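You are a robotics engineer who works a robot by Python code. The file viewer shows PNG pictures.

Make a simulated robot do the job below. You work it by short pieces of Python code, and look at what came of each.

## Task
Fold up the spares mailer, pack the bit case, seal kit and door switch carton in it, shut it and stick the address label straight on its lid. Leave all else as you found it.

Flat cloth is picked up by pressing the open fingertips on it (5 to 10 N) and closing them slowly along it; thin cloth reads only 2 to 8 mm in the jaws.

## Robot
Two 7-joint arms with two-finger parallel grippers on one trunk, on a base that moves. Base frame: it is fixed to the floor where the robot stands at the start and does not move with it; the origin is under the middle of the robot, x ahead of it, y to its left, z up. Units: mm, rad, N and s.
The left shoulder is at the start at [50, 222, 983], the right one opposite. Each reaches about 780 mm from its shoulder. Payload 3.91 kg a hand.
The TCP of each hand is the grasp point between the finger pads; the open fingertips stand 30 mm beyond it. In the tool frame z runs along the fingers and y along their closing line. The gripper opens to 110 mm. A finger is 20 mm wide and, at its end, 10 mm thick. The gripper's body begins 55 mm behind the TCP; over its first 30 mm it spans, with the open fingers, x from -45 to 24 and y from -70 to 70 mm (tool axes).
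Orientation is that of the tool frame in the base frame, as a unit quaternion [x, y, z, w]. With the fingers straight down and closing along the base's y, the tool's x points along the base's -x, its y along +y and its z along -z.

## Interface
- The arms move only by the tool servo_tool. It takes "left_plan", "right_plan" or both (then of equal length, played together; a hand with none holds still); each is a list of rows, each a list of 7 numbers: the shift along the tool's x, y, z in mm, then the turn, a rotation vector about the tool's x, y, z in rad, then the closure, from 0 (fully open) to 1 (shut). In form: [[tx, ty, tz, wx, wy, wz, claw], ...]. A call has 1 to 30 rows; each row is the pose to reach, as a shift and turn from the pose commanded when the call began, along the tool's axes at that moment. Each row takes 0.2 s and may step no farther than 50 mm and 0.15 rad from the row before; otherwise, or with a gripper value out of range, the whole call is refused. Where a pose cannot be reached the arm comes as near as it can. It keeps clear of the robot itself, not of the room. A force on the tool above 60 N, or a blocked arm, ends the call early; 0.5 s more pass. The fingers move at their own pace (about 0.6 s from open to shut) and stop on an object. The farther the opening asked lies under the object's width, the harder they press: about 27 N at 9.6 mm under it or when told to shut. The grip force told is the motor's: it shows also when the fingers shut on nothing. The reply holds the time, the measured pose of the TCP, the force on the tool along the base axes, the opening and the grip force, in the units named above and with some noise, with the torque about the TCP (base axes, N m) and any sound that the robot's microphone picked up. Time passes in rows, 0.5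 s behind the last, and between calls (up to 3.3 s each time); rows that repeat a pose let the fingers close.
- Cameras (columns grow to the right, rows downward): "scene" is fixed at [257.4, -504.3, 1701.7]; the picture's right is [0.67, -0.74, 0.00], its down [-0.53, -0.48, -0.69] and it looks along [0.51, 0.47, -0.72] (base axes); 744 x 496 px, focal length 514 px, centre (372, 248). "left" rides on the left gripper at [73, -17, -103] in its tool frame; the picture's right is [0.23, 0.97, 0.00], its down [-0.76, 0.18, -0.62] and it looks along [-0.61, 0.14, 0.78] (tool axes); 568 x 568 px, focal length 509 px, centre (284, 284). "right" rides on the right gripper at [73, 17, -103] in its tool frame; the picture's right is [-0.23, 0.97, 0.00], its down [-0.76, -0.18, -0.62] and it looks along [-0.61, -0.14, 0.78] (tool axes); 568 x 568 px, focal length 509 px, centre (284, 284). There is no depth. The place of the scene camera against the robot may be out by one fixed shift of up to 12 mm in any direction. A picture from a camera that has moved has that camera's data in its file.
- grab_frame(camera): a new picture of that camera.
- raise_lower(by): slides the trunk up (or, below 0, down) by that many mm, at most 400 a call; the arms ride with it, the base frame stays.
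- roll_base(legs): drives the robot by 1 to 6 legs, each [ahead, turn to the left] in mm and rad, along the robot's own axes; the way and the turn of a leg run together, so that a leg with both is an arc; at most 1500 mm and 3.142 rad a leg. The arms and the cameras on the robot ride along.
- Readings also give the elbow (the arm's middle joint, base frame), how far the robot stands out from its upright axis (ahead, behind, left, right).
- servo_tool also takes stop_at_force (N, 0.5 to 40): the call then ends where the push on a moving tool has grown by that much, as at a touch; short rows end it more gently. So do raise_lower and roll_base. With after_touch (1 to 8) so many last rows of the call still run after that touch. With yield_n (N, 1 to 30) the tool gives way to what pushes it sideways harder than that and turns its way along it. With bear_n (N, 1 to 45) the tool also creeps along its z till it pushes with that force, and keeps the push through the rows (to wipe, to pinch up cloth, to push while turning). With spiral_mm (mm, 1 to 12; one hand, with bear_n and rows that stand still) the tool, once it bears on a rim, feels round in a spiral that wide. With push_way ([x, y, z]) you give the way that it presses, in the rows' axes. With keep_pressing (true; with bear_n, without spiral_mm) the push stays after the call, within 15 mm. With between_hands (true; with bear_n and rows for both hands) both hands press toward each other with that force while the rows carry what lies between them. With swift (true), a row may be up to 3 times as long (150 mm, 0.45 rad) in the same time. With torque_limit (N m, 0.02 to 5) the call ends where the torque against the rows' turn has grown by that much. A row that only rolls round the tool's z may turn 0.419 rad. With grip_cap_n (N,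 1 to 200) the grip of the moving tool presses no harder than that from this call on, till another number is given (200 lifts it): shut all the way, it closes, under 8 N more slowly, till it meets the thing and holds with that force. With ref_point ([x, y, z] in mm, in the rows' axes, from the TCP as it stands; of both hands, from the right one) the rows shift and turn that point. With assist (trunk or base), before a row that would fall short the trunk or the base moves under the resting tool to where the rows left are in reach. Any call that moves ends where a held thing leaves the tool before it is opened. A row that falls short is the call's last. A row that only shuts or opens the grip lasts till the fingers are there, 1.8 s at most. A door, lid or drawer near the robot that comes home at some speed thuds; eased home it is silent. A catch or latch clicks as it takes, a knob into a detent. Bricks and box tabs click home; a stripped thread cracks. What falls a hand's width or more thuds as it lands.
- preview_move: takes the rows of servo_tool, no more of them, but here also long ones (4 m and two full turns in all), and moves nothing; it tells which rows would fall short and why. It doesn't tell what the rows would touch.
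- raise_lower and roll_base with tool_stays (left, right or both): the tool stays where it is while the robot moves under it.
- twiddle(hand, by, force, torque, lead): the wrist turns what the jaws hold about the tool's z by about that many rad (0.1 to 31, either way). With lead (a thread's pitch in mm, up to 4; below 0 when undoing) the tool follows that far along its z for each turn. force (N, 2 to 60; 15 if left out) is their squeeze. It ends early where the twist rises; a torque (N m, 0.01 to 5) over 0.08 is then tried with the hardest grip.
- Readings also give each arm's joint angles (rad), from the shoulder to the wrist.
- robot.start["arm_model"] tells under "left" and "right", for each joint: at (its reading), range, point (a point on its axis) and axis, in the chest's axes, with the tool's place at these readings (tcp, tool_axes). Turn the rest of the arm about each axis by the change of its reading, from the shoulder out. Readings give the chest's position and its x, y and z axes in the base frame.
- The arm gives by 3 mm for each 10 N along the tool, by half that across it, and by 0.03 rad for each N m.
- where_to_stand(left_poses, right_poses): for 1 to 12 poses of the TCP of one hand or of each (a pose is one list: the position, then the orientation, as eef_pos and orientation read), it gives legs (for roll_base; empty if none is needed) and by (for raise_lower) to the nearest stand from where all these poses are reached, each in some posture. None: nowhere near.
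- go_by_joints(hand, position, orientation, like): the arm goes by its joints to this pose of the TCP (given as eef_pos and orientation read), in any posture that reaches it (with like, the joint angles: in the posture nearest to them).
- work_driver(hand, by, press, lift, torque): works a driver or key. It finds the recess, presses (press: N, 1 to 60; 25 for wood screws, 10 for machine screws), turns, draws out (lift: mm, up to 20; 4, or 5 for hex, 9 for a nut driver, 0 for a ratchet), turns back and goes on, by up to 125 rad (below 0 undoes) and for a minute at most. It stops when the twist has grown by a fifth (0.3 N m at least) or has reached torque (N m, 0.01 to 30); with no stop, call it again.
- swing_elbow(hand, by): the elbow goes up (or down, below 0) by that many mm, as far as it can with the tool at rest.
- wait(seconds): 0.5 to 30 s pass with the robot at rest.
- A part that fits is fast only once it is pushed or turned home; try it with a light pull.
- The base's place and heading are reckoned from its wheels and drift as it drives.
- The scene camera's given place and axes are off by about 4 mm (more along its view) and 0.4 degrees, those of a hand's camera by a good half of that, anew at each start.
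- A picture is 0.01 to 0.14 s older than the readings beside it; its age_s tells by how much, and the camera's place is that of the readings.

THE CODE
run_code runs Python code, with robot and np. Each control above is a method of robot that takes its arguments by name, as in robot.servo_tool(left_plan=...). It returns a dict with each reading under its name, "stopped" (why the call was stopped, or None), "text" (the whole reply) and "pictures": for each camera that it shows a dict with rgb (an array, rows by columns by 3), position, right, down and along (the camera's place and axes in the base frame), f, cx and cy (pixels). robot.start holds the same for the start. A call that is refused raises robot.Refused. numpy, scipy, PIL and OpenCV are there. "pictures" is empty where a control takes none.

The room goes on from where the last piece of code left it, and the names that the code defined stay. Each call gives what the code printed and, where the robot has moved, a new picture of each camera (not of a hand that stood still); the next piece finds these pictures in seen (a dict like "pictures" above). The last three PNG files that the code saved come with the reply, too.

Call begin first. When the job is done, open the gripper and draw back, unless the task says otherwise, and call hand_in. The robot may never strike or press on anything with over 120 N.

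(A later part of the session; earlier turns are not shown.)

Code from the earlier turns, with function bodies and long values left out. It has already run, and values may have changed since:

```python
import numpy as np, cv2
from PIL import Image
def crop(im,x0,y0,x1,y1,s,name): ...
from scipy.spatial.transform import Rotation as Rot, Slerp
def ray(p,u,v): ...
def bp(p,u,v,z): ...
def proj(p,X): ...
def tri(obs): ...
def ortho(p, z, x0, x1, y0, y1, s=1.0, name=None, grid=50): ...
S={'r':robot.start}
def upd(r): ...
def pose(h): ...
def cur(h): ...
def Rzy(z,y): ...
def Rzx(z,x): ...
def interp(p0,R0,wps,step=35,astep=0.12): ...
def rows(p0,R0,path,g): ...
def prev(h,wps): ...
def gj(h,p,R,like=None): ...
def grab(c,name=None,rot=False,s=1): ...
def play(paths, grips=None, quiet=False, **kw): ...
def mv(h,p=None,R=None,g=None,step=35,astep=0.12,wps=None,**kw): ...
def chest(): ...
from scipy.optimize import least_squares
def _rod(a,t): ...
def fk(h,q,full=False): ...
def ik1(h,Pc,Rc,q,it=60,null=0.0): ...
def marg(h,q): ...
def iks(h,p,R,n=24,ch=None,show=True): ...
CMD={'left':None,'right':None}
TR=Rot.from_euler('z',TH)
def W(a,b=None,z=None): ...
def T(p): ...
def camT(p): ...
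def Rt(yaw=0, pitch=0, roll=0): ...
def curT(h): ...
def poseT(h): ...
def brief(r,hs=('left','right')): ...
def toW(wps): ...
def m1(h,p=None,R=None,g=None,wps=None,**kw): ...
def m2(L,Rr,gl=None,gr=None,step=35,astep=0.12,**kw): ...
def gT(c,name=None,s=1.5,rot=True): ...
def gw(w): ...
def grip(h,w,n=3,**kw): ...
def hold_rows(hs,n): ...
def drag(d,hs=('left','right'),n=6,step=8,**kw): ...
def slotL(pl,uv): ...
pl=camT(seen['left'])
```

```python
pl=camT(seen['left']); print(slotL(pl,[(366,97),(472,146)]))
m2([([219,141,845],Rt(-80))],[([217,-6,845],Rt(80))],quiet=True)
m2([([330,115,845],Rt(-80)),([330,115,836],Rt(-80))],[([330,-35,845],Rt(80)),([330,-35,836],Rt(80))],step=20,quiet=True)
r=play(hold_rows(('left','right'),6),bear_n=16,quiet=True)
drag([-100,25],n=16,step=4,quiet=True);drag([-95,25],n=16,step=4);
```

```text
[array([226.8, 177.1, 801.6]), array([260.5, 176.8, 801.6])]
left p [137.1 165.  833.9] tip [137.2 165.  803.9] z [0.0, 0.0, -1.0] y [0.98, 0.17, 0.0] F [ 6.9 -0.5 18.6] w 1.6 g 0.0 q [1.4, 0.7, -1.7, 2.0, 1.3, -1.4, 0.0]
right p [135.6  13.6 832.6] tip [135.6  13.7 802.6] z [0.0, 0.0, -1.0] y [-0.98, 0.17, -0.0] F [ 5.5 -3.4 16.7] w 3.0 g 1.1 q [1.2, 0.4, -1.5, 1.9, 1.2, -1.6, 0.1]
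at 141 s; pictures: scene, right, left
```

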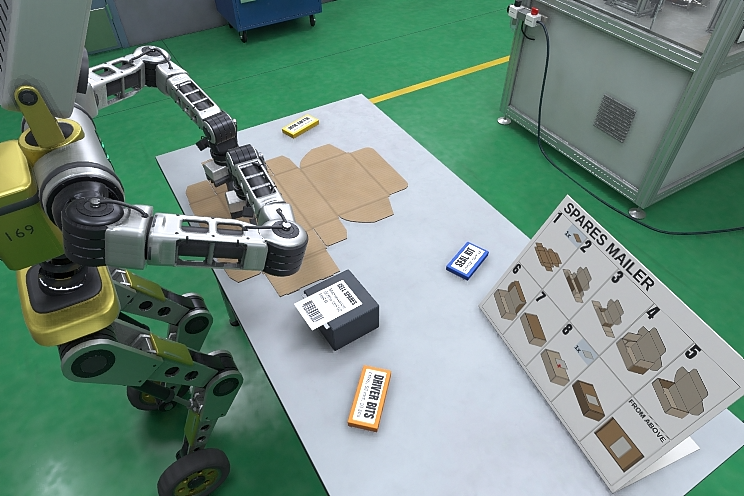

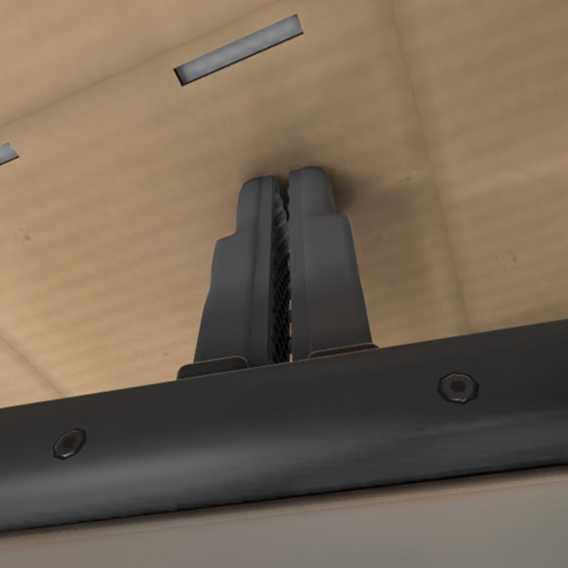

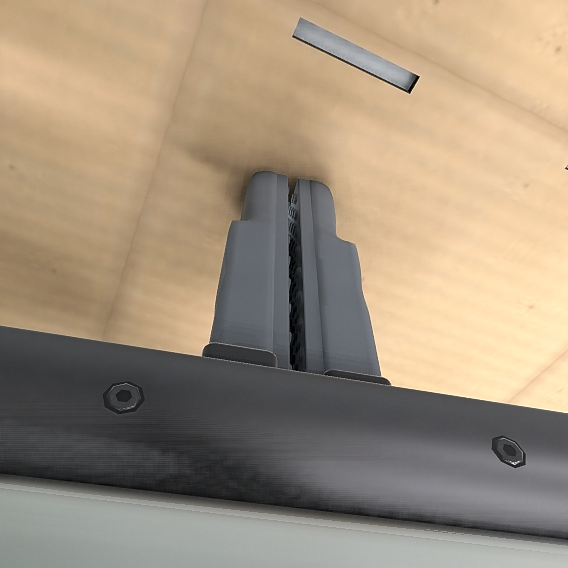

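```python
m2([([137,165,860],Rt(-80)),([110,215,1000],Rt(-40))],[([136,14,860],Rt(80)),([110,-50,1000],Rt(40))],gl=0,gr=0)
upd(robot.wait(seconds=1))
PL=gT('left');PR=gT('right')
ortho(PL,801.6,-20,420,-220,420,2,'a.png',grid=20);ortho(PR,801.6,-20,420,-220,420,2,'b.png',grid=20);
```

```text
left p [106.3 216.9 992.2] tip [105.7 217.  962.2] z [-0.02, 0.0, -1.0] y [0.64, 0.77, -0.01] F [ 0.4 -1.   0.9] w 109.4 g 0.1 q [1.7, 0.9, -1.5, 2.2, 1.8, -1.7, 0.7]
right p [108.8 -49.3 993.3] tip [108.4 -49.3 963.3] z [-0.01, -0.0, -1.0] y [-0.65, 0.76, 0.01] F [-0.8  0.2  1.2] w 110.0 g 0.1 q [1.6, 0.6, -1.3, 2.2, 1.7, -1.8, 0.8]
at 144 s; pictures: scene, right, left, a.png, b.png
```

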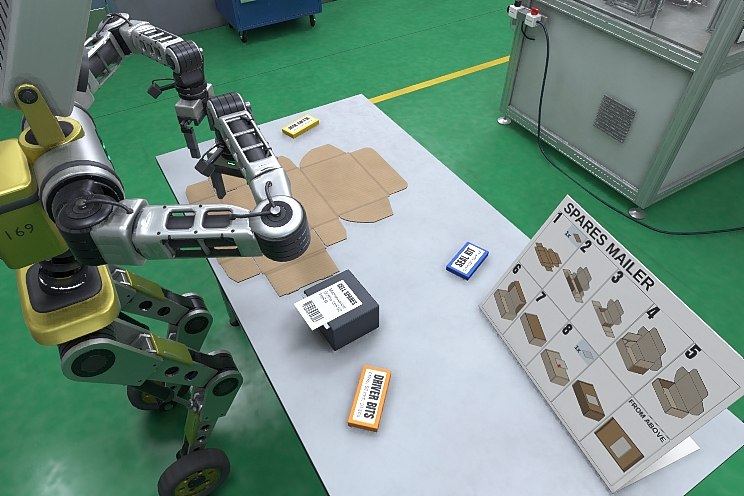

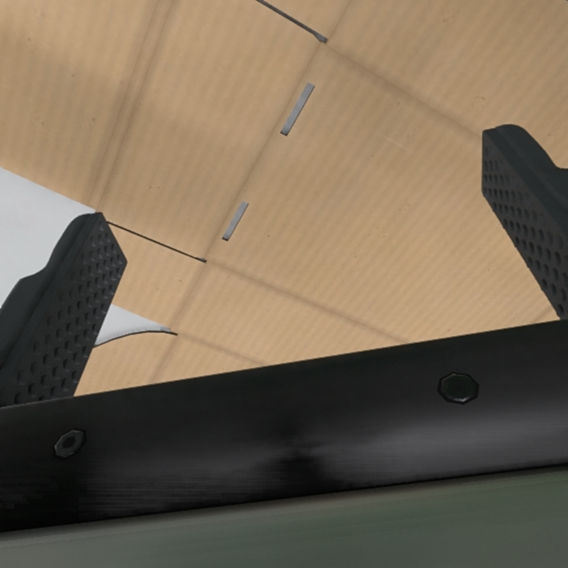

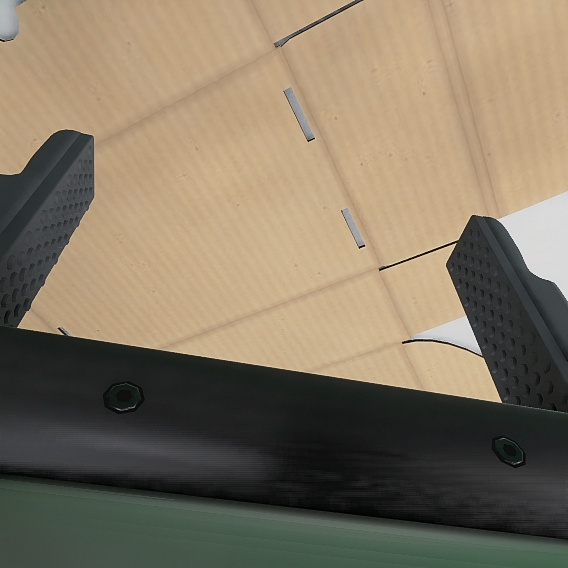

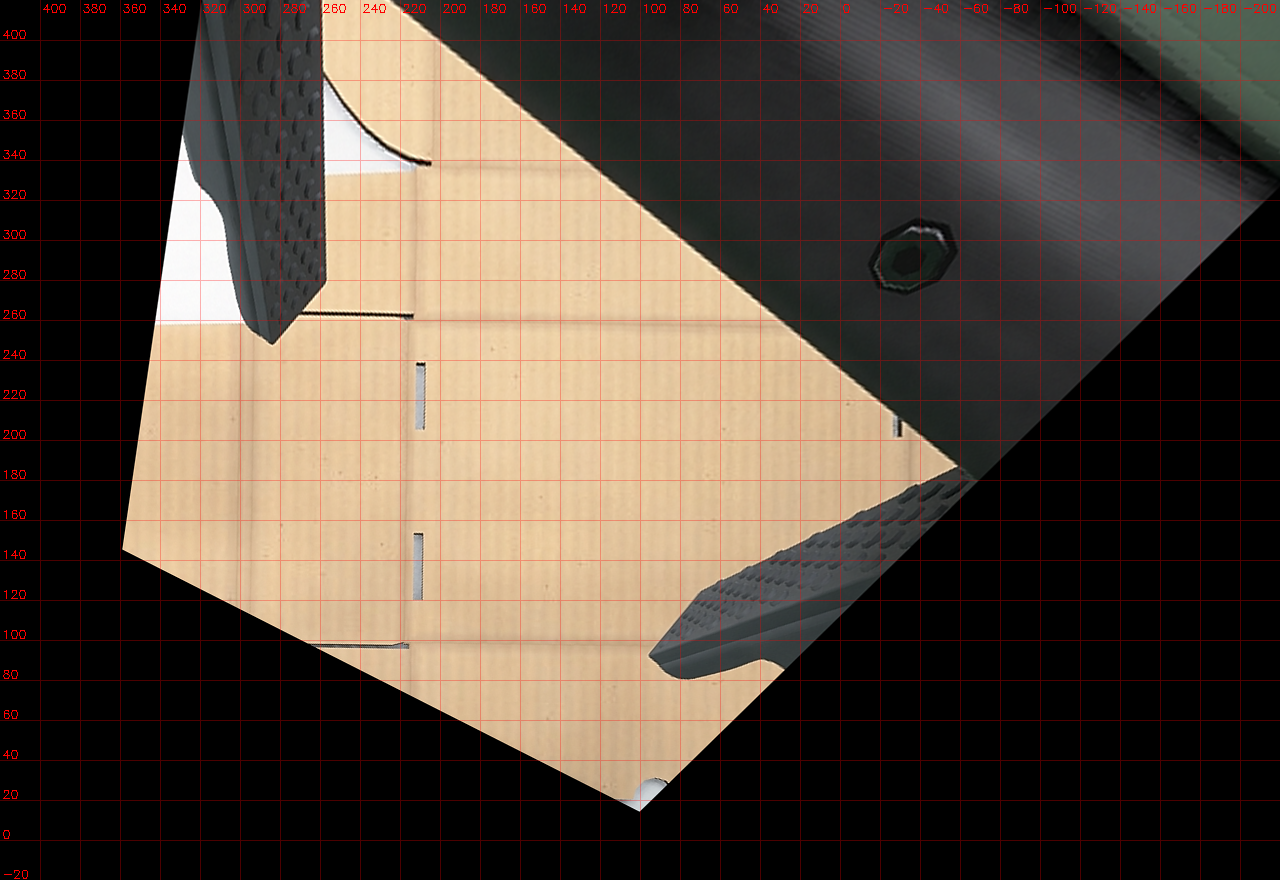

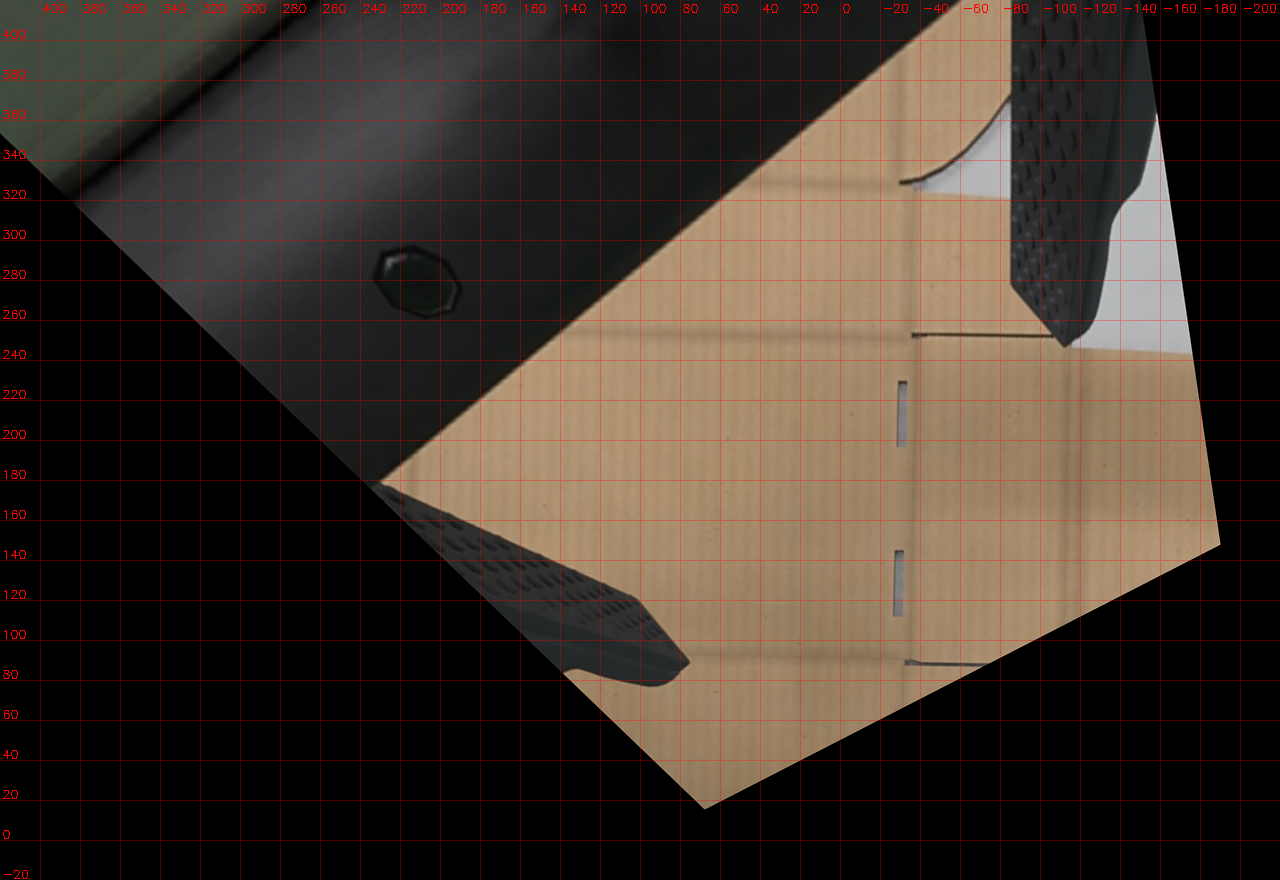

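```python
def Ry(d): return Rot.from_euler('y',d,degrees=True)
def Rx(d): return Rot.from_euler('x',d,degrees=True)
def Rz(d): return Rot.from_euler('z',d,degrees=True)
def at(pt,R,loc): # tool pose so that tool-frame point loc is at pt
    return (np.array(pt,float)-R.apply(loc),R)
def fpt(h,loc):
    p,R=poseT(h); return p+R.apply(loc)
def force(h): return TR.inv().apply(S['r'][h+'_contact_force'])
def holddown(h,a,b,R,n=18,z=802):
    m1(h,wps=[at([a,b,z+25],R,[0,0,30]),at([a,b,z+4],R,[0,0,30])],g=gw(3),step=20,quiet=True)
    return play(hold_rows((h,),6),bear_n=n,keep_pressing=True)
holddown('right',135,5,Rt(89))
RL=Ry(-2)*Rt(-91); NEAR=[0,-55,30]
m1('left',wps=[at([13,175,840],RL,NEAR),at([13,175,806],RL,NEAR)],step=20)
m1('left',wps=[at([13,175,796],RL,NEAR)],step=1.5,stop_at_force=2.5); print(fpt('left',NEAR))
```

```text
right p [130.5   4.5 833.6] tip [130.1   4.5 803.6] z [-0.01, 0.0, -1.0] y [-1.0, 0.01, 0.01] F [-2.6 -3.3 16.6] w 3.0 g 0.0 q [1.3, 0.5, -1.6, 1.9, 1.3, -1.5, -0.0]
left p [ 59.6 175.6 832.4] tip [ 60.3 175.8 802.4] z [0.02, 0.0, -1.0] y [1.0, -0.02, 0.02] F [-1.   2.7  6. ] w 109.5 g 0.1 q [1.4, 0.7, -1.8, 2.3, 1.2, -1.4, 0.0]
left p [ 59.7 175.3 832.4] tip [ 60.5 175.3 802.4] z [0.03, 0.0, -1.0] y [1.0, -0.02, 0.03] F [-0.  -0.6  3. ] w 109.7 g 0.1 q [1.4, 0.7, -1.8, 2.3, 1.2, -1.4, 0.0]
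STOPPED stopped in row 2 (left hand): the force on the tool changed by as much as was asked; the commanded pose now lies on the row's line, as far along as the tool got
["stopped in row 2 (left hand): the force on the tool changed by as much as was asked; the commanded pose now lies on the row's line, as far along as the tool got"]
[  5.6 176.2 800.9]
at 151 s; pictures: scene, right, left
```

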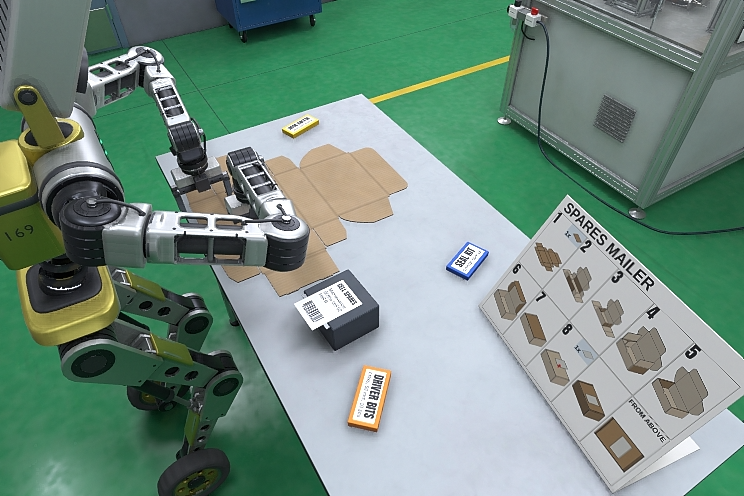

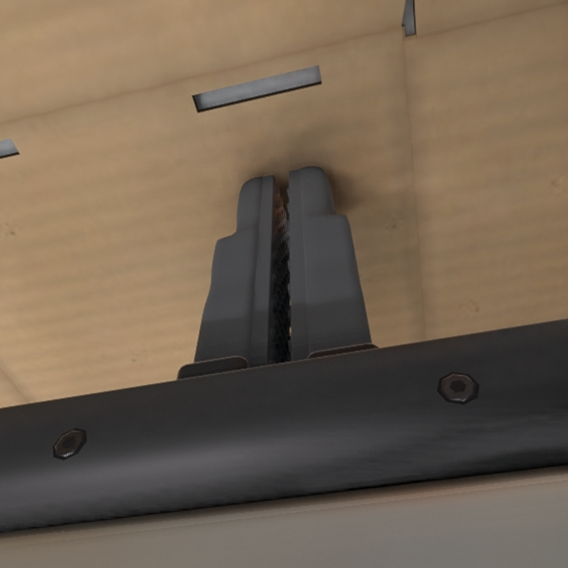

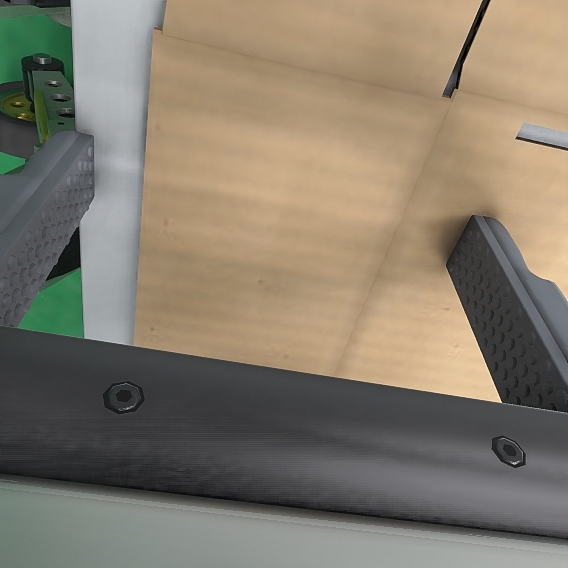

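```python
def cur(h):
    if CMD[h] is not None: return CMD[h]
    p,R=pose(h); F=np.array(S['r'][h+'_contact_force'],float)
    if np.linalg.norm(F)>2:
        f=R.inv().apply(F); p=p-R.apply(f*np.array([.15,.15,.3]))
    return p,R
def fine(h,p,R,n=2,quiet=False,g=None):
    for i in range(n):
        CMD[h]=None
        pm,Rm=poseT(h)
        if np.linalg.norm(pm-p)<0.7 and (Rm.inv()*R).magnitude()<0.006: break
        path=interp(*cur(h),toW([(np.array(p,float),R)]),15); play({h:path+[path[-1]]*3},None if g is None else {h:g},quiet=True)
    CMD[h]=None
    if not quiet: brief(S['r'],(h,))
RL=Ry(-3)*Rt(-91)
fine('left',*at([12,175,808],RL,NEAR))
m1('left',wps=[at([12,175,796],RL,NEAR)],step=1.5,stop_at_force=2.5); print(fpt('left',NEAR))
p,R=curT('left')
m1('left',p+[16,0,0],step=1.5,stop_at_force=4); print(fpt('left',NEAR))
```

```text
left p [ 64.6 173.7 841.8] tip [ 66.2 173.7 811.8] z [0.05, -0.0, -1.0] y [1.0, -0.02, 0.05] F [-0.3  0.6  0.1] w 109.7 g 0.0 q [1.4, 0.7, -1.8, 2.3, 1.2, -1.4, 0.1]
left p [ 65.8 173.3 833.7] tip [ 67.3 173.3 803.7] z [0.05, -0.0, -1.0] y [1.0, -0.02, 0.05] F [ 0.3 -0.4  0.6] w 109.8 g 0.1 q [1.4, 0.7, -1.8, 2.3, 1.2, -1.4, 0.1]
STOPPED stopped in row 7 (left hand): the force on the tool changed by as much as was asked; the commanded pose now lies on the row's line, as far along as the tool got
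["stopped in row 7 (left hand): the force on the tool changed by as much as was asked; the commanded pose now lies on the row's line, as far along as the tool got"]
[ 12.4 174.2 800.9]
left p [ 74.3 172.9 833.6] tip [ 75.8 173.  803.6] z [0.05, 0.0, -1.0] y [1.0, -0.02, 0.05] F [-0.9  0.5 -0.7] w 110.0 g 0.9 q [1.4, 0.7, -1.8, 2.3, 1.2, -1.4, 0.0]
STOPPED stopped in row 8 (left hand): the force on the tool changed by as much as was asked; the commanded pose now lies on the row's line, as far along as the tool got
["stopped in row 8 (left hand): the force on the tool changed by as much as was asked; the commanded pose now lies on the row's line, as far along as the tool got"]
[ 20.9 174.1 801. ]
at 157 s; pictures: scene, left
```

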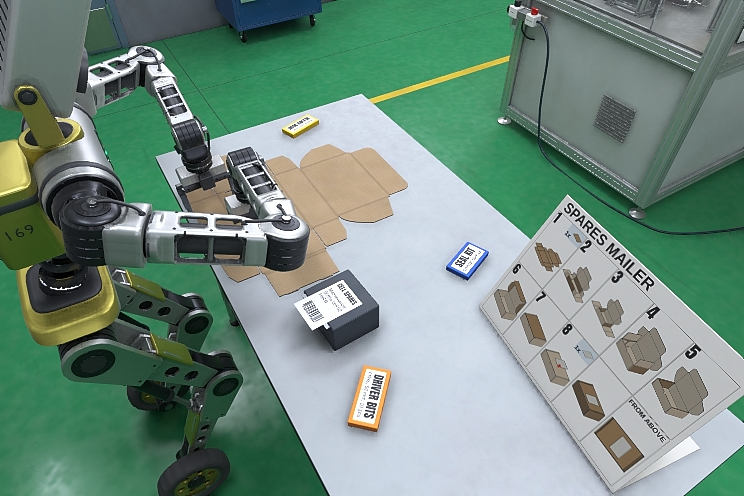

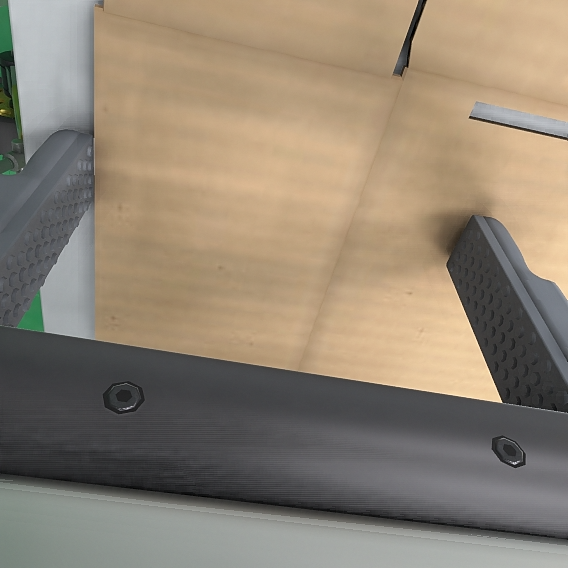

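```python
def pw(h,d): return list(map(float,curT(h)[1].inv().apply(np.array(d,float)/np.linalg.norm(d))))
p,R=curT('left')
path=[(p,R)]*3+[(p+[77*(1-np.cos(t)),0,77*np.sin(t)],R) for t in np.radians(np.linspace(1,16,12))]
play({'left':toW(path)},bear_n=5,push_way=pw('left',[1,0,0])); print(fpt('left',NEAR)); brief(S['r'],('right',))
```

```text
left p [ 96.1 173.3 854.9] tip [ 97.5 173.3 824.9] z [0.05, 0.0, -1.0] y [1.0, -0.02, 0.05] F [-0.4  0.2  0.3] w 109.6 g 0.2 q [1.4, 0.7, -1.7, 2.3, 1.3, -1.4, -0.0]
[ 42.6 174.5 822.3]
right p [130.7   5.4 833.1] tip [130.4   5.5 803.1] z [-0.01, 0.0, -1.0] y [-1.0, 0.02, 0.01] F [-1.3 -2.4 19.9] w 3.0 g 0.2 q [1.3, 0.5, -1.6, 1.9, 1.3, -1.5, -0.0]
at 160 s; pictures: scene, left
```

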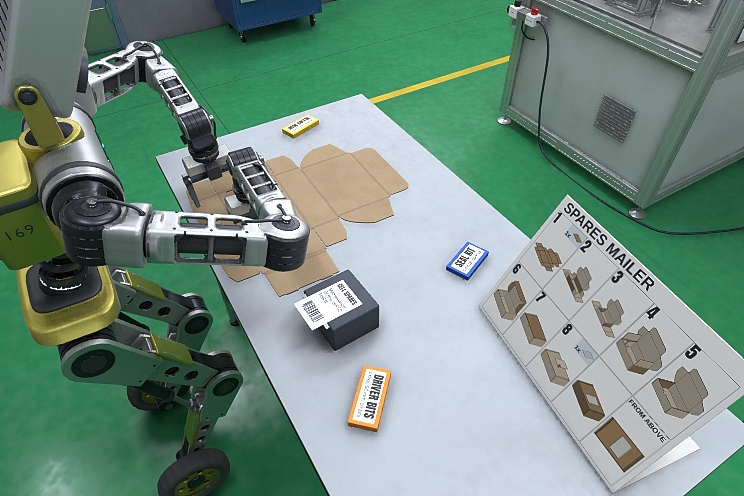

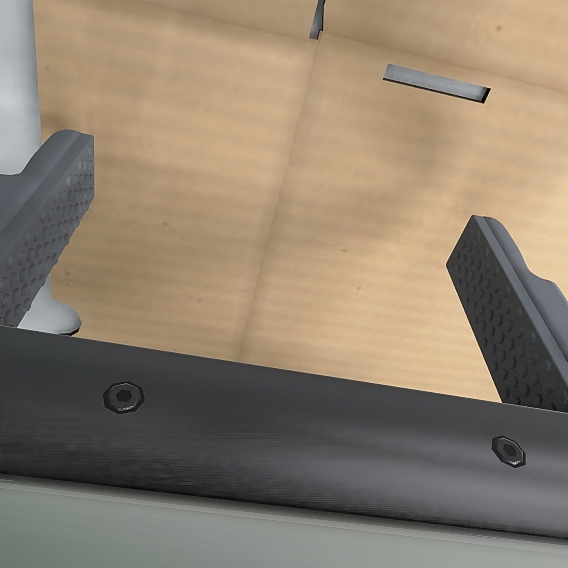

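```python
pl=camT(seen['left'])
for uv in [(36,3),(41,140),(79,327),(312,37),(245,340),(385,72),(488,95)]: print(uv,bp(pl,*uv,802))
ortho(pl,802,-20,180,60,260,4,'a.png',grid=20);
```

```text
(36, 3) [ 24.4 208.5 802. ]
(41, 140) [ 22.7 169.2 802. ]
(79, 327) [ 31.3  88.6 802. ]
(312, 37) [ 98.9 215.  802. ]
(245, 340) [ 99.9  92.1 802. ]
(385, 72) [122.6 210.  802. ]
(488, 95) [156.5 209.7 802. ]
at 160 s; pictures: a.png
```

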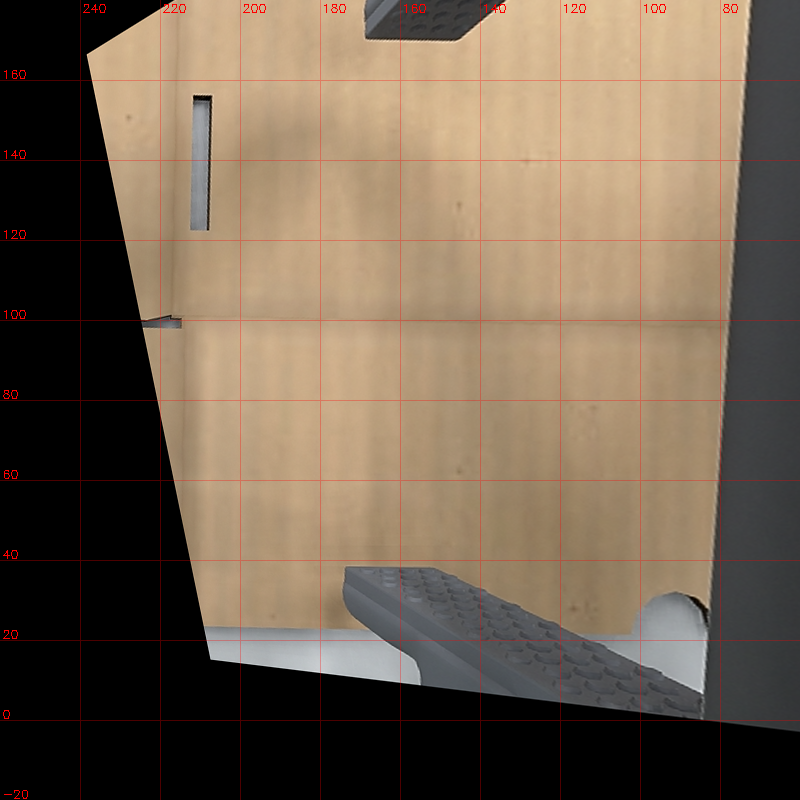

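```python
m1('left',wps=[at([13,172,820],RL,NEAR),at([13,172,808],RL,NEAR)],quiet=True,step=15)
fine('left',*at([14,172,806],RL,NEAR),quiet=True)
m1('left',wps=[at([14,172,796],RL,NEAR)],step=1.5,stop_at_force=2.5,quiet=True); print(fpt('left',NEAR))
p,R=curT('left')
m1('left',p+[16,0,-0.4],step=1.5,stop_at_force=4); print(fpt('left',NEAR))
play(hold_rows(('left',),5),bear_n=9,push_way=pw('left',[1,0,0]),keep_pressing=True); print(fpt('left',NEAR))
for i in range(3):
    p,R=curT('left')
    play({'left':toW([(p+[0,0,1.2],R),(p+[0,0,2.4],R)])},bear_n=9,push_way=pw('left',[1,0,0]),keep_pressing=True); print(fpt('left',NEAR))
    gT('left','abc'[i]+'.png',1,False)
    if force('left')[0]>-4: break
```

```text
left p [ 66.8 170.9 833.3] tip [ 68.3 170.9 803.3] z [0.05, -0.0, -1.0] y [1.0, -0.02, 0.05] F [ 0.5 -1.1 -0.3] w 109.6 g 0.2 q [1.4, 0.7, -1.8, 2.3, 1.2, -1.4, 0.0]
STOPPED stopped in row 5 (left hand): the force on the tool changed by as much as was asked; the commanded pose now lies on the row's line, as far along as the tool got
["stopped in row 5 (left hand): the force on the tool changed by as much as was asked; the commanded pose now lies on the row's line, as far along as the tool got"]
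[ 13.4 171.9 800.5]
left p [ 76.4 170.9 833.2] tip [ 77.9 171.  803.2] z [0.05, 0.0, -1.0] y [1.0, -0.02, 0.05] F [-2.1  0.6 -0.5] w 109.8 g 0.4 q [1.4, 0.7, -1.8, 2.3, 1.2, -1.4, 0.0]
STOPPED stopped in row 9 (left hand): the force on the tool changed by as much as was asked; the commanded pose now lies on the row's line, as far along as the tool got
["stopped in row 9 (left hand): the force on the tool changed by as much as was asked; the commanded pose now lies on the row's line, as far along as the tool got"]
[ 22.9 172.  800.6]
left p [ 79.8 170.6 834.4] tip [ 81.2 170.7 804.4] z [0.05, 0.0, -1.0] y [1.0, -0.02, 0.05] F [-4.7  1.  -0.9] w 109.8 g 1.0 q [1.4, 0.7, -1.8, 2.3, 1.2, -1.4, 0.0]
[ 26.3 171.9 801.8]
left p [ 81.1 171.7 834.7] tip [ 82.6 172.  804.7] z [0.05, 0.01, -1.0] y [1.0, -0.03, 0.05] F [-5.1  3.3 -1.1] w 109.8 g 1.4 q [1.4, 0.7, -1.8, 2.3, 1.2, -1.4, -0.0]
[ 27.6 173.4 802.1]
left p [ 83.  171.9 838.2] tip [ 84.5 172.2 808.2] z [0.05, 0.01, -1.0] y [1.0, -0.02, 0.05] F [-5.   2.9 -0.4] w 109.8 g 0.8 q [1.4, 0.7, -1.8, 2.3, 1.2, -1.4, -0.0]
[ 29.6 173.5 805.5]
left p [ 88.  170.2 839.8] tip [ 89.8 170.3 809.9] z [0.06, 0.0, -1.0] y [1.0, -0.02, 0.06] F [-1.5  0.4 -0.1] w 109.8 g 0.0 q [1.4, 0.7, -1.7, 2.3, 1.2, -1.4, -0.0]
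[ 34.9 171.3 806.6]
at 170 s; pictures: scene, left, a.png, b.png, c.png
```

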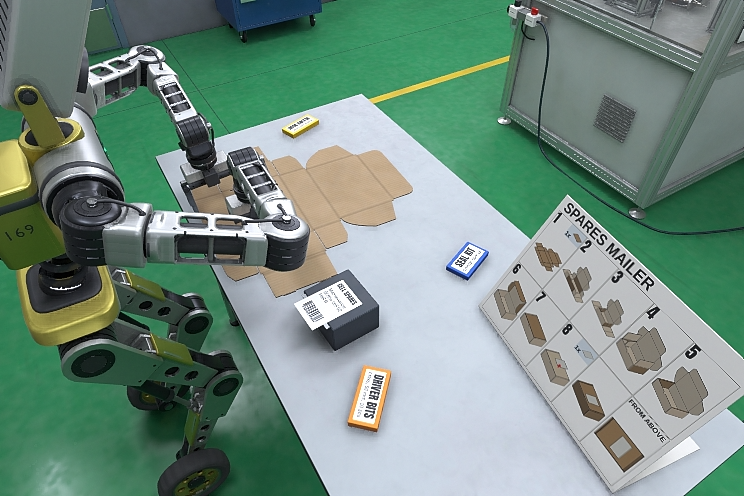

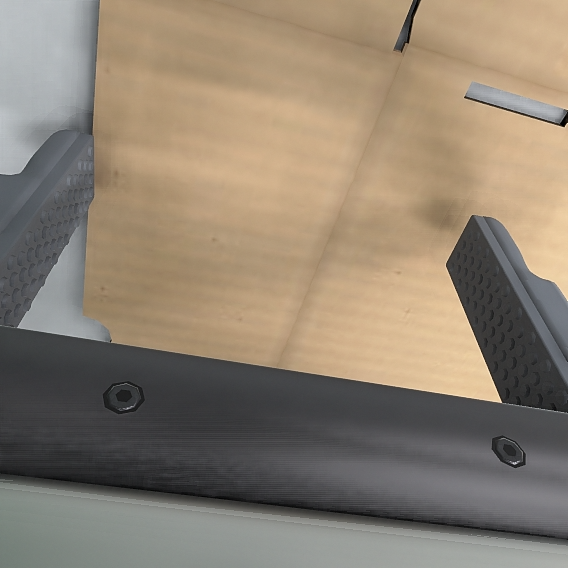

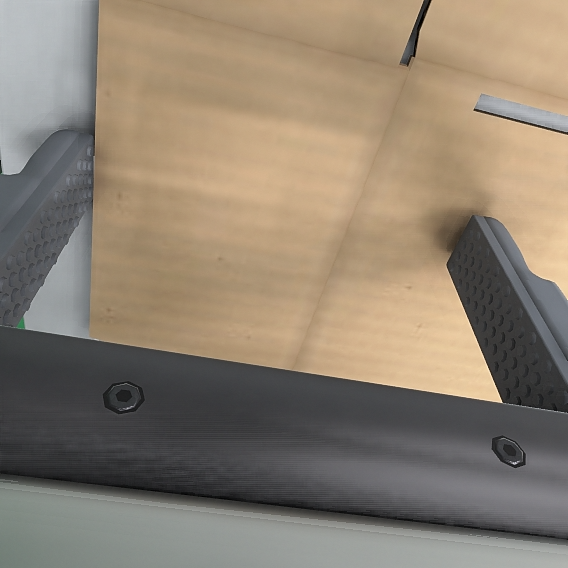

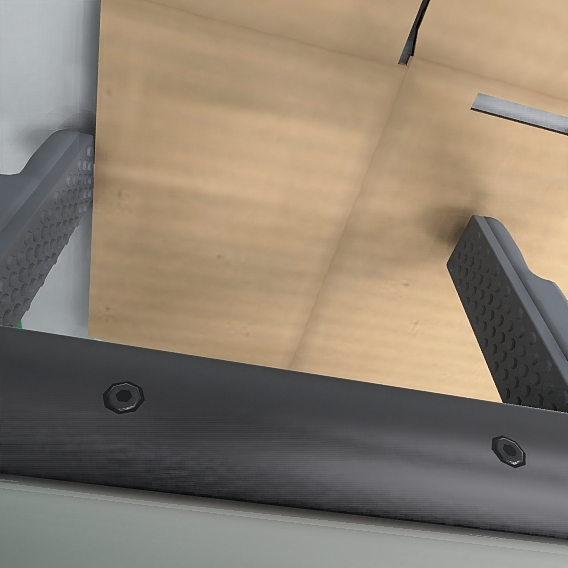

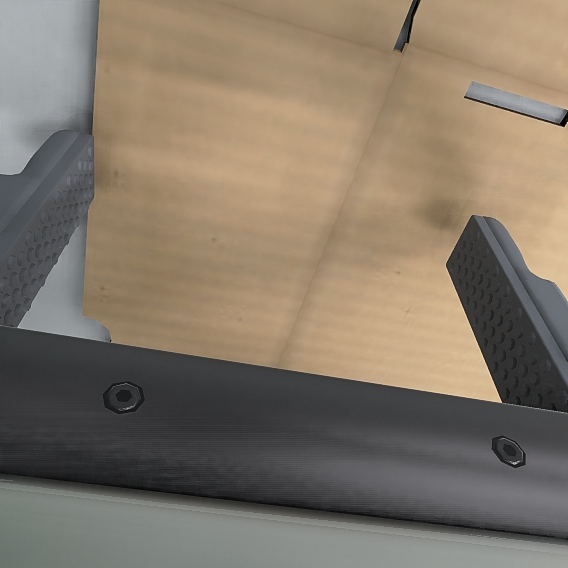

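```python
BX={'c':np.array([180.,90]),'yaw':-4.0}
SL=np.array([[42.5,119.5],[-42.5,119.5],[42.5,-119.5],[-42.5,-119.5]])
def B(u,v=None,z=None):
    p=np.array(u if v is None else [u,v,z],float); return Rz(BX['yaw']).apply(p)+np.r_[BX['c'],0]
def Bi(p): return Rz(-BX['yaw']).apply(np.array(p,float)-np.r_[BX['c'],0])
def slots(p,z=802):
    x0,x1,y0,y1,s=BX['c'][0]-130,BX['c'][0]+130,BX['c'][1]-190,BX['c'][1]+190,3
    o=ortho(p,z,x0,x1,y0,y1,s,grid=0).astype(float)
    m=(((o[...,0]-o[...,2])/(o[...,0]+5)<0.17)|(o.max(-1)<70)).astype(np.uint8)
    n,lab,st,cen=cv2.connectedComponentsWithStats(m); out=[]
    for i in range(1,n):
        if not 60*s*s<st[i,4]<260*s*s: continue
        pts=np.argwhere(lab==i); ab=np.c_[x1-pts[:,0]/s,y1-pts[:,1]/s]
        (ca,cb),(w,hh),ang=cv2.minAreaRect(ab.astype(np.float32))
        if 29<max(w,hh)<37 and min(w,hh)<8:
            e=np.linalg.eigh(np.cov(ab.T))[1][:,1]; e*=np.sign(e[0]); out.append((np.array([ca,cb]),np.degrees(np.arctan2(e[1],e[0]))))
    return out
def fitblank(*ps,z=802):
    obs=[s for p in ps for s in slots(p,z)]
    if not obs: print('no slots'); return
    mod=np.array([B(np.r_[s,0])[:2] for s in SL]); idx=[int(np.argmin(np.linalg.norm(mod-o[0],axis=1))) for o in obs]
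    def res(x):
        Rm=Rz(x[2]).as_matrix()[:2,:2]
        return np.concatenate([np.r_[Rm@SL[i]+x[:2]-o[0],(x[2]-o[1])*1.5] for i,o in zip(idx,obs)])
    s=least_squares(res,np.r_[BX['c'],BX['yaw']]); BX['c']=s.x[:2];BX['yaw']=s.x[2]
    print('blank',s.x,'slots',idx,'res',s.fun)
m2([([88,170,900],Rt(-91)),([170,230,980],Rt(-80))],[([131,5,870],Rt(89)),([170,-50,980],Rt(80))],gr=0,quiet=True)
upd(robot.wait(seconds=1));CMD={'left':None,'right':None}
PL=gT('left');PR=gT('right'); print(slots(PL),slots(PR)); fitblank(PL);fitblank(PR);fitblank(PL,PR)
```

```text
[(array([235. , 202.9]), np.float64(-4.1083355851083585)), (array([149.9, 208.8]), np.float64(-3.926658289356167))] [(array([307.7,   3.3]), np.float64(85.47075904858265)), (array([213.3, -34.9]), np.float64(-4.163602475444643)), (array([129.1, -28.4]), np.float64(-4.5076017761033915))]
blank [184.1  86.6  -4. ] slots [0, 1] res [-0.2 -0.   0.2  0.2  0.  -0.1]
blank [180.2  87.5  -4.4] slots [2, 3] res [ 0.3  0.  -0.3 -0.3 -0.   0.2]
blank [195.9  93.3   6.3] slots [0, 1, 2, 2, 3] res [  -9.9   13.8   15.7   -9.4   -1.4   15.4  -56.5  -24.7 -118.7   38.1   14.1   15.7   37.7   -1.8   16.1]
at 173 s; pictures: scene, right, left
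```

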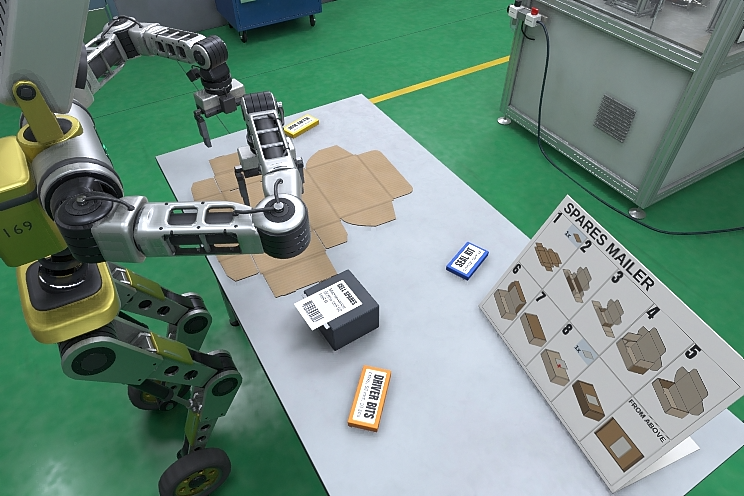

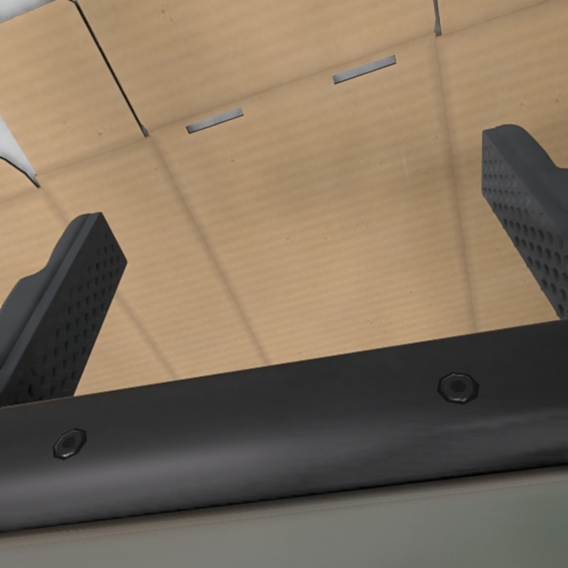

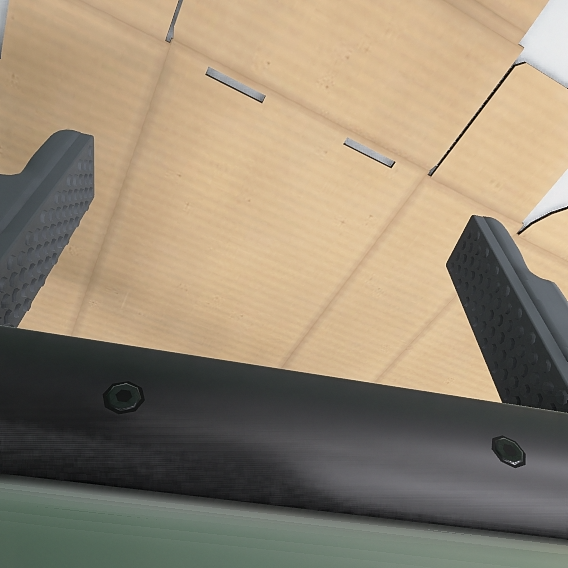

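```python
_slots=slots
def slots(p,z=802):
    mod=np.array([B(np.r_[s,0])[:2] for s in SL])
    return [s for s in _slots(p,z) if abs(s[1]-BX['yaw'])<25 and np.linalg.norm(mod-s[0],axis=1).min()<42]
BX={'c':np.array([182.,87]),'yaw':-4.2}
out=[]
for h,P in (('left',PL),('right',PR)):
    p,R=poseT(h); w=S['r'][h+'_width']/2
    pts=np.array([p+R.apply([x,y,30]) for y in(-w,w) for x in(-10,10)])
    uv=proj(P,pts); print(h,uv.tolist(), R.inv().apply(P['position']-p))
    im=P['rgb']
    tiles=[]
    for k in (0,2):
        c=uv[k:k+2].mean(0).astype(int); x0,y0=c[0]-50,c[1]-55
        t=cv2.resize(im[y0:y0+110,x0:x0+100],None,fx=5,fy=5,interpolation=cv2.INTER_CUBIC)
        for q in uv[k:k+2]: cv2.circle(t,(int((q[0]-x0+.5)*5),int((q[1]-y0+.5)*5)),4,(255,0,0),-1)
        print(x0,y0); tiles.append(t)
    out.append(np.hstack(tiles))
Image.fromarray(np.vstack(out)).save('a.png')
```

```text
left [[94.47848049565931, 192.55461144952085], [94.48210119028406, 127.73707583012813], [443.35913401048606, 260.88227438884314], [471.0909429790595, 208.08926466881286]] [  72.5  -17.2 -103.4]
44 105
407 179
right [[119.80813778201755, 261.15468674886296], [91.3094267188282, 207.86862798188017], [471.89129458133675, 190.89921490949024], [471.72363611265996, 125.37877711649978]] [  71.5   17.4 -102.3]
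55 179
421 103
at 173 s; pictures: a.png
```

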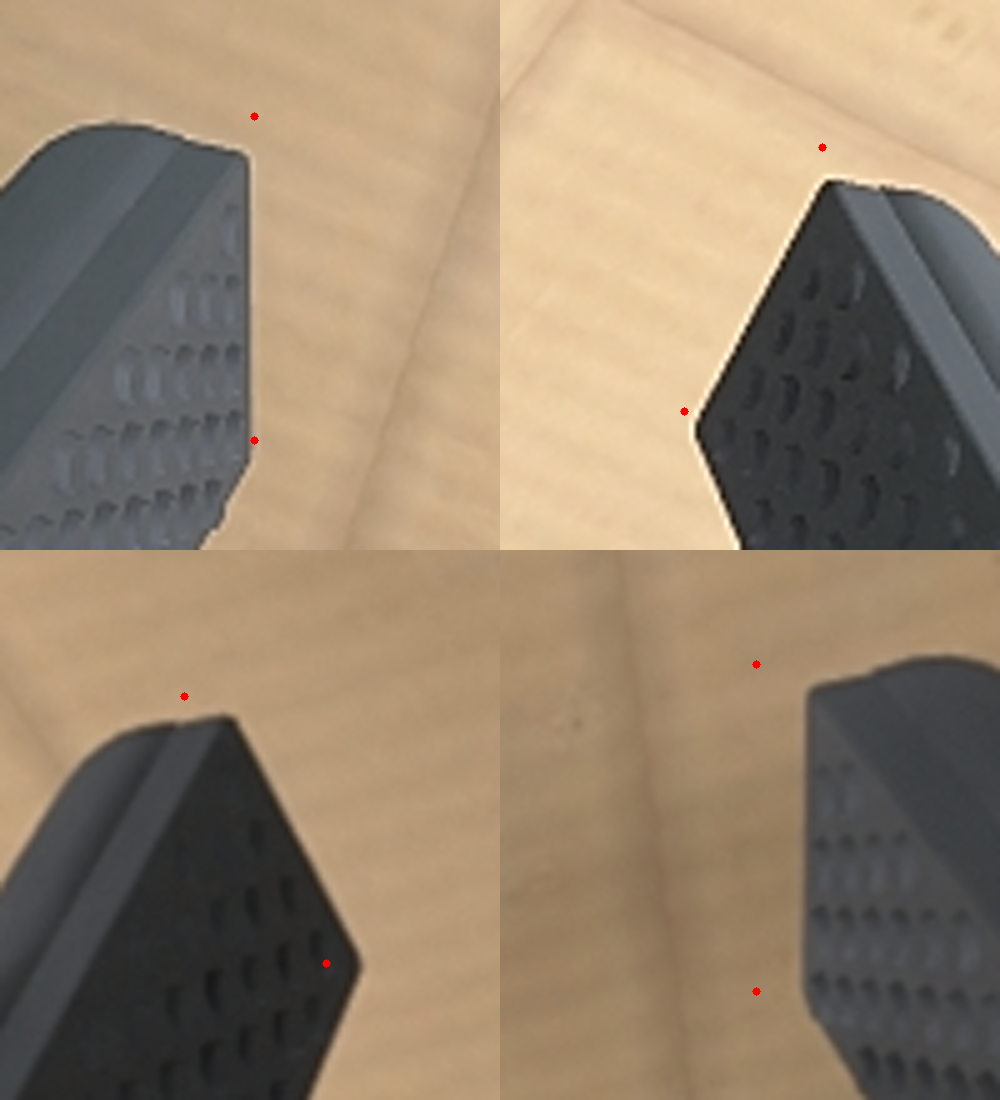

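```python
OBS={'left':[(94.2,197),(93.5,136),(445.5,264.5),(472.5,214.8)],'right':[(127,262),(101.5,211.7),(481,194),(482,130.3)]}
COFF={}
for h,P in (('left',PL),('right',PR)):
    p,R=poseT(h); w=S['r'][h+'_width']/2
    def res(x):
        pts=np.array([p+R.apply([sx*x[3],y,30]) for y in(-w,w) for sx in(-1,1)])
        Q=dict(P);Q['position']=P['position']+R.apply(x[:3]); return np.r_[(proj(Q,pts)-np.array(OBS[h])).ravel(),0.3*x[:3]]
    s=least_squares(res,[0,0,0,10]); print(h,s.x,s.fun); COFF[h]=s.x[:3]
def gT(c,name=None,s=1.5,rot=True):
    r=robot.grab_frame(camera=c); p=r['pictures'][c]
    if name:
        im=p['rgb'][::-1,::-1] if (rot and c!='scene') else p['rgb']
        Image.fromarray(cv2.resize(np.ascontiguousarray(im),None,fx=s,fy=s,interpolation=cv2.INTER_CUBIC)).save(name)
    return fixcam(c,p)
def fixcam(c,p):
    q=camT(p)
    if c in COFF: q['position']=q['position']+poseT(c)[1].apply(COFF[c])
    return q
PL=gT('left');PR=gT('right');fitblank(PL);fitblank(PR);fitblank(PL,PR)
```

```text
left [ 0.8 -0.4  1.9  9.4] [-0.2 -0.4  0.4 -0.6  0.1  0.6 -0.4  0.5  0.2 -0.1  0.6]
right [ 1.3 -2.4  0.5  9.6] [ 0.7  1.  -0.5  0.3  0.1 -1.2 -0.3 -0.1  0.4 -0.7  0.2]
blank [183.2  87.9  -4. ] slots [0, 1] res [ 0.1 -0.1  0.2 -0.1  0.1 -0.1]
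blank [182.3  85.6  -4.3] slots [2, 3] res [ 0.4  0.  -0.2 -0.4 -0.   0.1]
blank [182.4  86.8  -4.3] slots [0, 1, 2, 3] res [-0.1 -1.5 -0.  -0.4 -0.9 -0.5  0.6  1.2 -0.2 -0.1  1.1  0.2]
at 173 s; pictures: none, as the robot has not moved
```

```python
def RB(yaw=0): return Rt(yaw+BX['yaw'])
def Bd(v): return Rz(BX['yaw']).apply(np.array(v,float))
def lean(d,deg): # rotation that leans the fingertips towards horizontal direction d
    d=np.array(d,float);d/=np.linalg.norm(d); return Rot.from_rotvec(np.cross([0,0,-1],d)*np.radians(deg))
def holddown(h,pt,R,n=22,w=100,via=None):
    tipz=10*abs(R.apply([1,0,0])[2])
    pt=np.array(pt,float)+[0,0,tipz]
    m1(h,wps=(via or [])+[at(pt+[0,0,30],R,[0,0,30])],g=gw(w),step=25,quiet=True)
    fine(h,*at(pt+[0,0,5],R,[0,0,30]),n=1,quiet=True)
    return play(hold_rows((h,),7),bear_n=n,keep_pressing=True,push_way=pw(h,[0,0,-1]))
def say(tag,h,loc): 
    r=S['r']; print(tag,'B',Bi(fpt(h,loc)),'F',force(h),'w',r[h+'_width'],'g',r[h+'_finger_force'],('STOP' if r['stopped'] else ''))
_brief=brief
def brief(r,hs=('left','right')):
    for h in hs:
        R=(TR.inv()*Rot.from_quat(r[h+'_orientation'])).as_matrix(); p=T(r[h+'_eef_pos'])
        print(h,'p',p,'tipB',Bi(p+30*R[:,2]),'z',np.round(R[:,2],2).tolist(),'y',np.round(R[:,1],2).tolist(),'F',TR.inv().apply(r[h+'_contact_force']),'w',r[h+'_width'],'g',r[h+'_finger_force'],'q',np.round(r[h+'_joint angles'],1).tolist())
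    extra=[l[:200] for l in r['text'].split('\n') if not any(l.startswith(k) for k in ('t:','left_','right_','trunk travel','robot x','stands out','chest','left joints allow','right joints allow'))]
    if extra: print(extra)
def to_edge(h,E,d,R,loc,gap=8,above=40):
    d=np.array(d,float); P=np.r_[(E-d*gap)[:2],0]
    m1(h,wps=[at(P+[0,0,800+above],R,loc),at(P+[0,0,812],R,loc)],step=25,quiet=True)
    fine(h,*at(P+[0,0,806],R,loc),quiet=True)
    m1(h,wps=[at(P+[0,0,795],R,loc)],step=1.5,stop_at_force=2.5,quiet=True); say('table',h,loc)
    p,Rr=curT(h)
    m1(h,p+d*(gap+8)+[0,0,-0.4],step=1.5,stop_at_force=3.5,quiet=True); say('edge',h,loc)
holddown('right',B(0,-20,802),lean(Bd([0,1,0]),15)*RB(90))
d=Bd([1,0,0]); RL=lean(d,2.5)*RB(-90)
to_edge('left',B(-157.5,80,0),d,RL,NEAR)
```

```text
right p [180.4  58.4 833.8] tipB [  0.2 -20.6 804.9] z [0.02, 0.26, -0.96] y [-1.0, 0.08, -0.0] F [-3.8 -4.4 23.3] w 99.4 g 0.1 q [1.2, 0.4, -1.5, 1.8, 1.3, -1.3, -0.2]
left p [ 78.6 175.4 832.6] tipB [-108.9   80.4  802.6] z [0.04, -0.01, -1.0] y [1.0, -0.07, 0.04] F [-1.3 -0.9  1.6] w 109.9 g 1.3 q [1.3, 0.7, -1.7, 2.3, 1.2, -1.4, -0.1]
["stopped in row 6 (left hand): the force on the tool changed by as much as was asked; the commanded pose now lies on the row's line, as far along as the tool got"]
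table B [-163.9   80.3  800.4] F [-1.3 -0.9  1.6] w 109.9 g 1.3 STOP
left p [ 79.3 176.  833.1] tipB [-108.3   81.1  803.1] z [0.04, -0.01, -1.0] y [1.0, -0.07, 0.04] F [-0.1 -0.6  1. ] w 109.8 g 0.0 q [1.3, 0.7, -1.7, 2.3, 1.2, -1.4, -0.1]
["stopped in row 4 (left hand): the force on the tool changed by as much as was asked; the commanded pose now lies on the row's line, as far along as the tool got"]
edge B [-163.3   81.   800.9] F [-0.1 -0.6  1. ] w 109.8 g 0.0 STOP
at 186 s; pictures: scene, right, left
```

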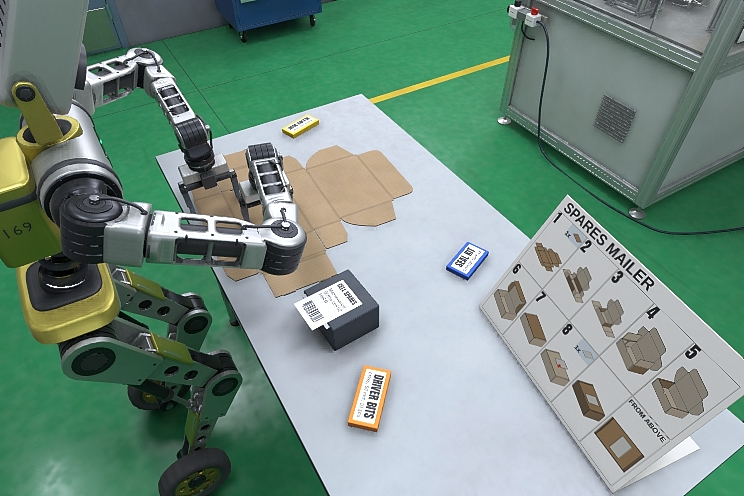

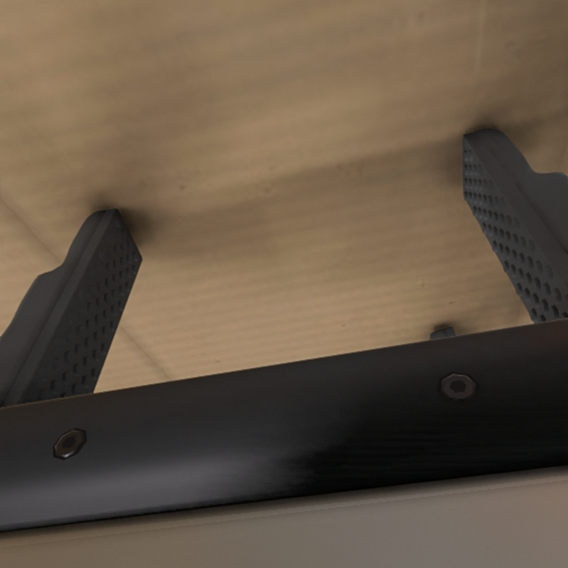

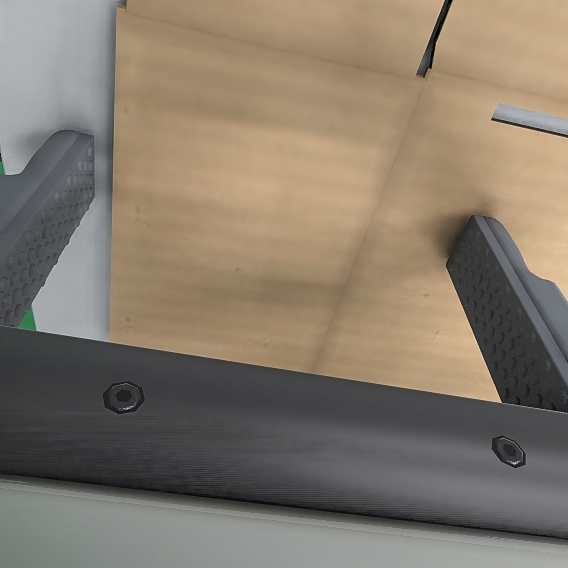

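```python
p,Rr=curT('left')
m1('left',p+d*10+[0,0,0.1],step=1.5,stop_at_force=4,quiet=True); say('edge','left',NEAR)
if Bi(fpt('left',NEAR))[0]>-159.5:
    p,R=curT('left')
    path=[(p,R)]*2+[(p+d*77*(1-np.cos(t))+[0,0,77*np.sin(t)],R) for t in np.radians(np.linspace(1,20,14))]
    play({'left':toW(path)},bear_n=6,push_way=pw('left',d+[0,0,-0.1]),keep_pressing=True); say('lift','left',NEAR)
```

```text
left p [ 82.2 175.4 832.1] tipB [-105.4   80.7  802.1] z [0.04, -0.01, -1.0] y [1.0, -0.07, 0.04] F [ 1.4 -0.9  0.5] w 109.3 g 0.1 q [1.3, 0.7, -1.7, 2.3, 1.2, -1.4, -0.1]
["stopped in row 3 (left hand): the force on the tool changed by as much as was asked; the commanded pose now lies on the row's line, as far along as the tool got"]
edge B [-160.3   80.6  799.9] F [ 1.4 -0.9  0.5] w 109.3 g 0.1 STOP
at 187 s; pictures: scene
```

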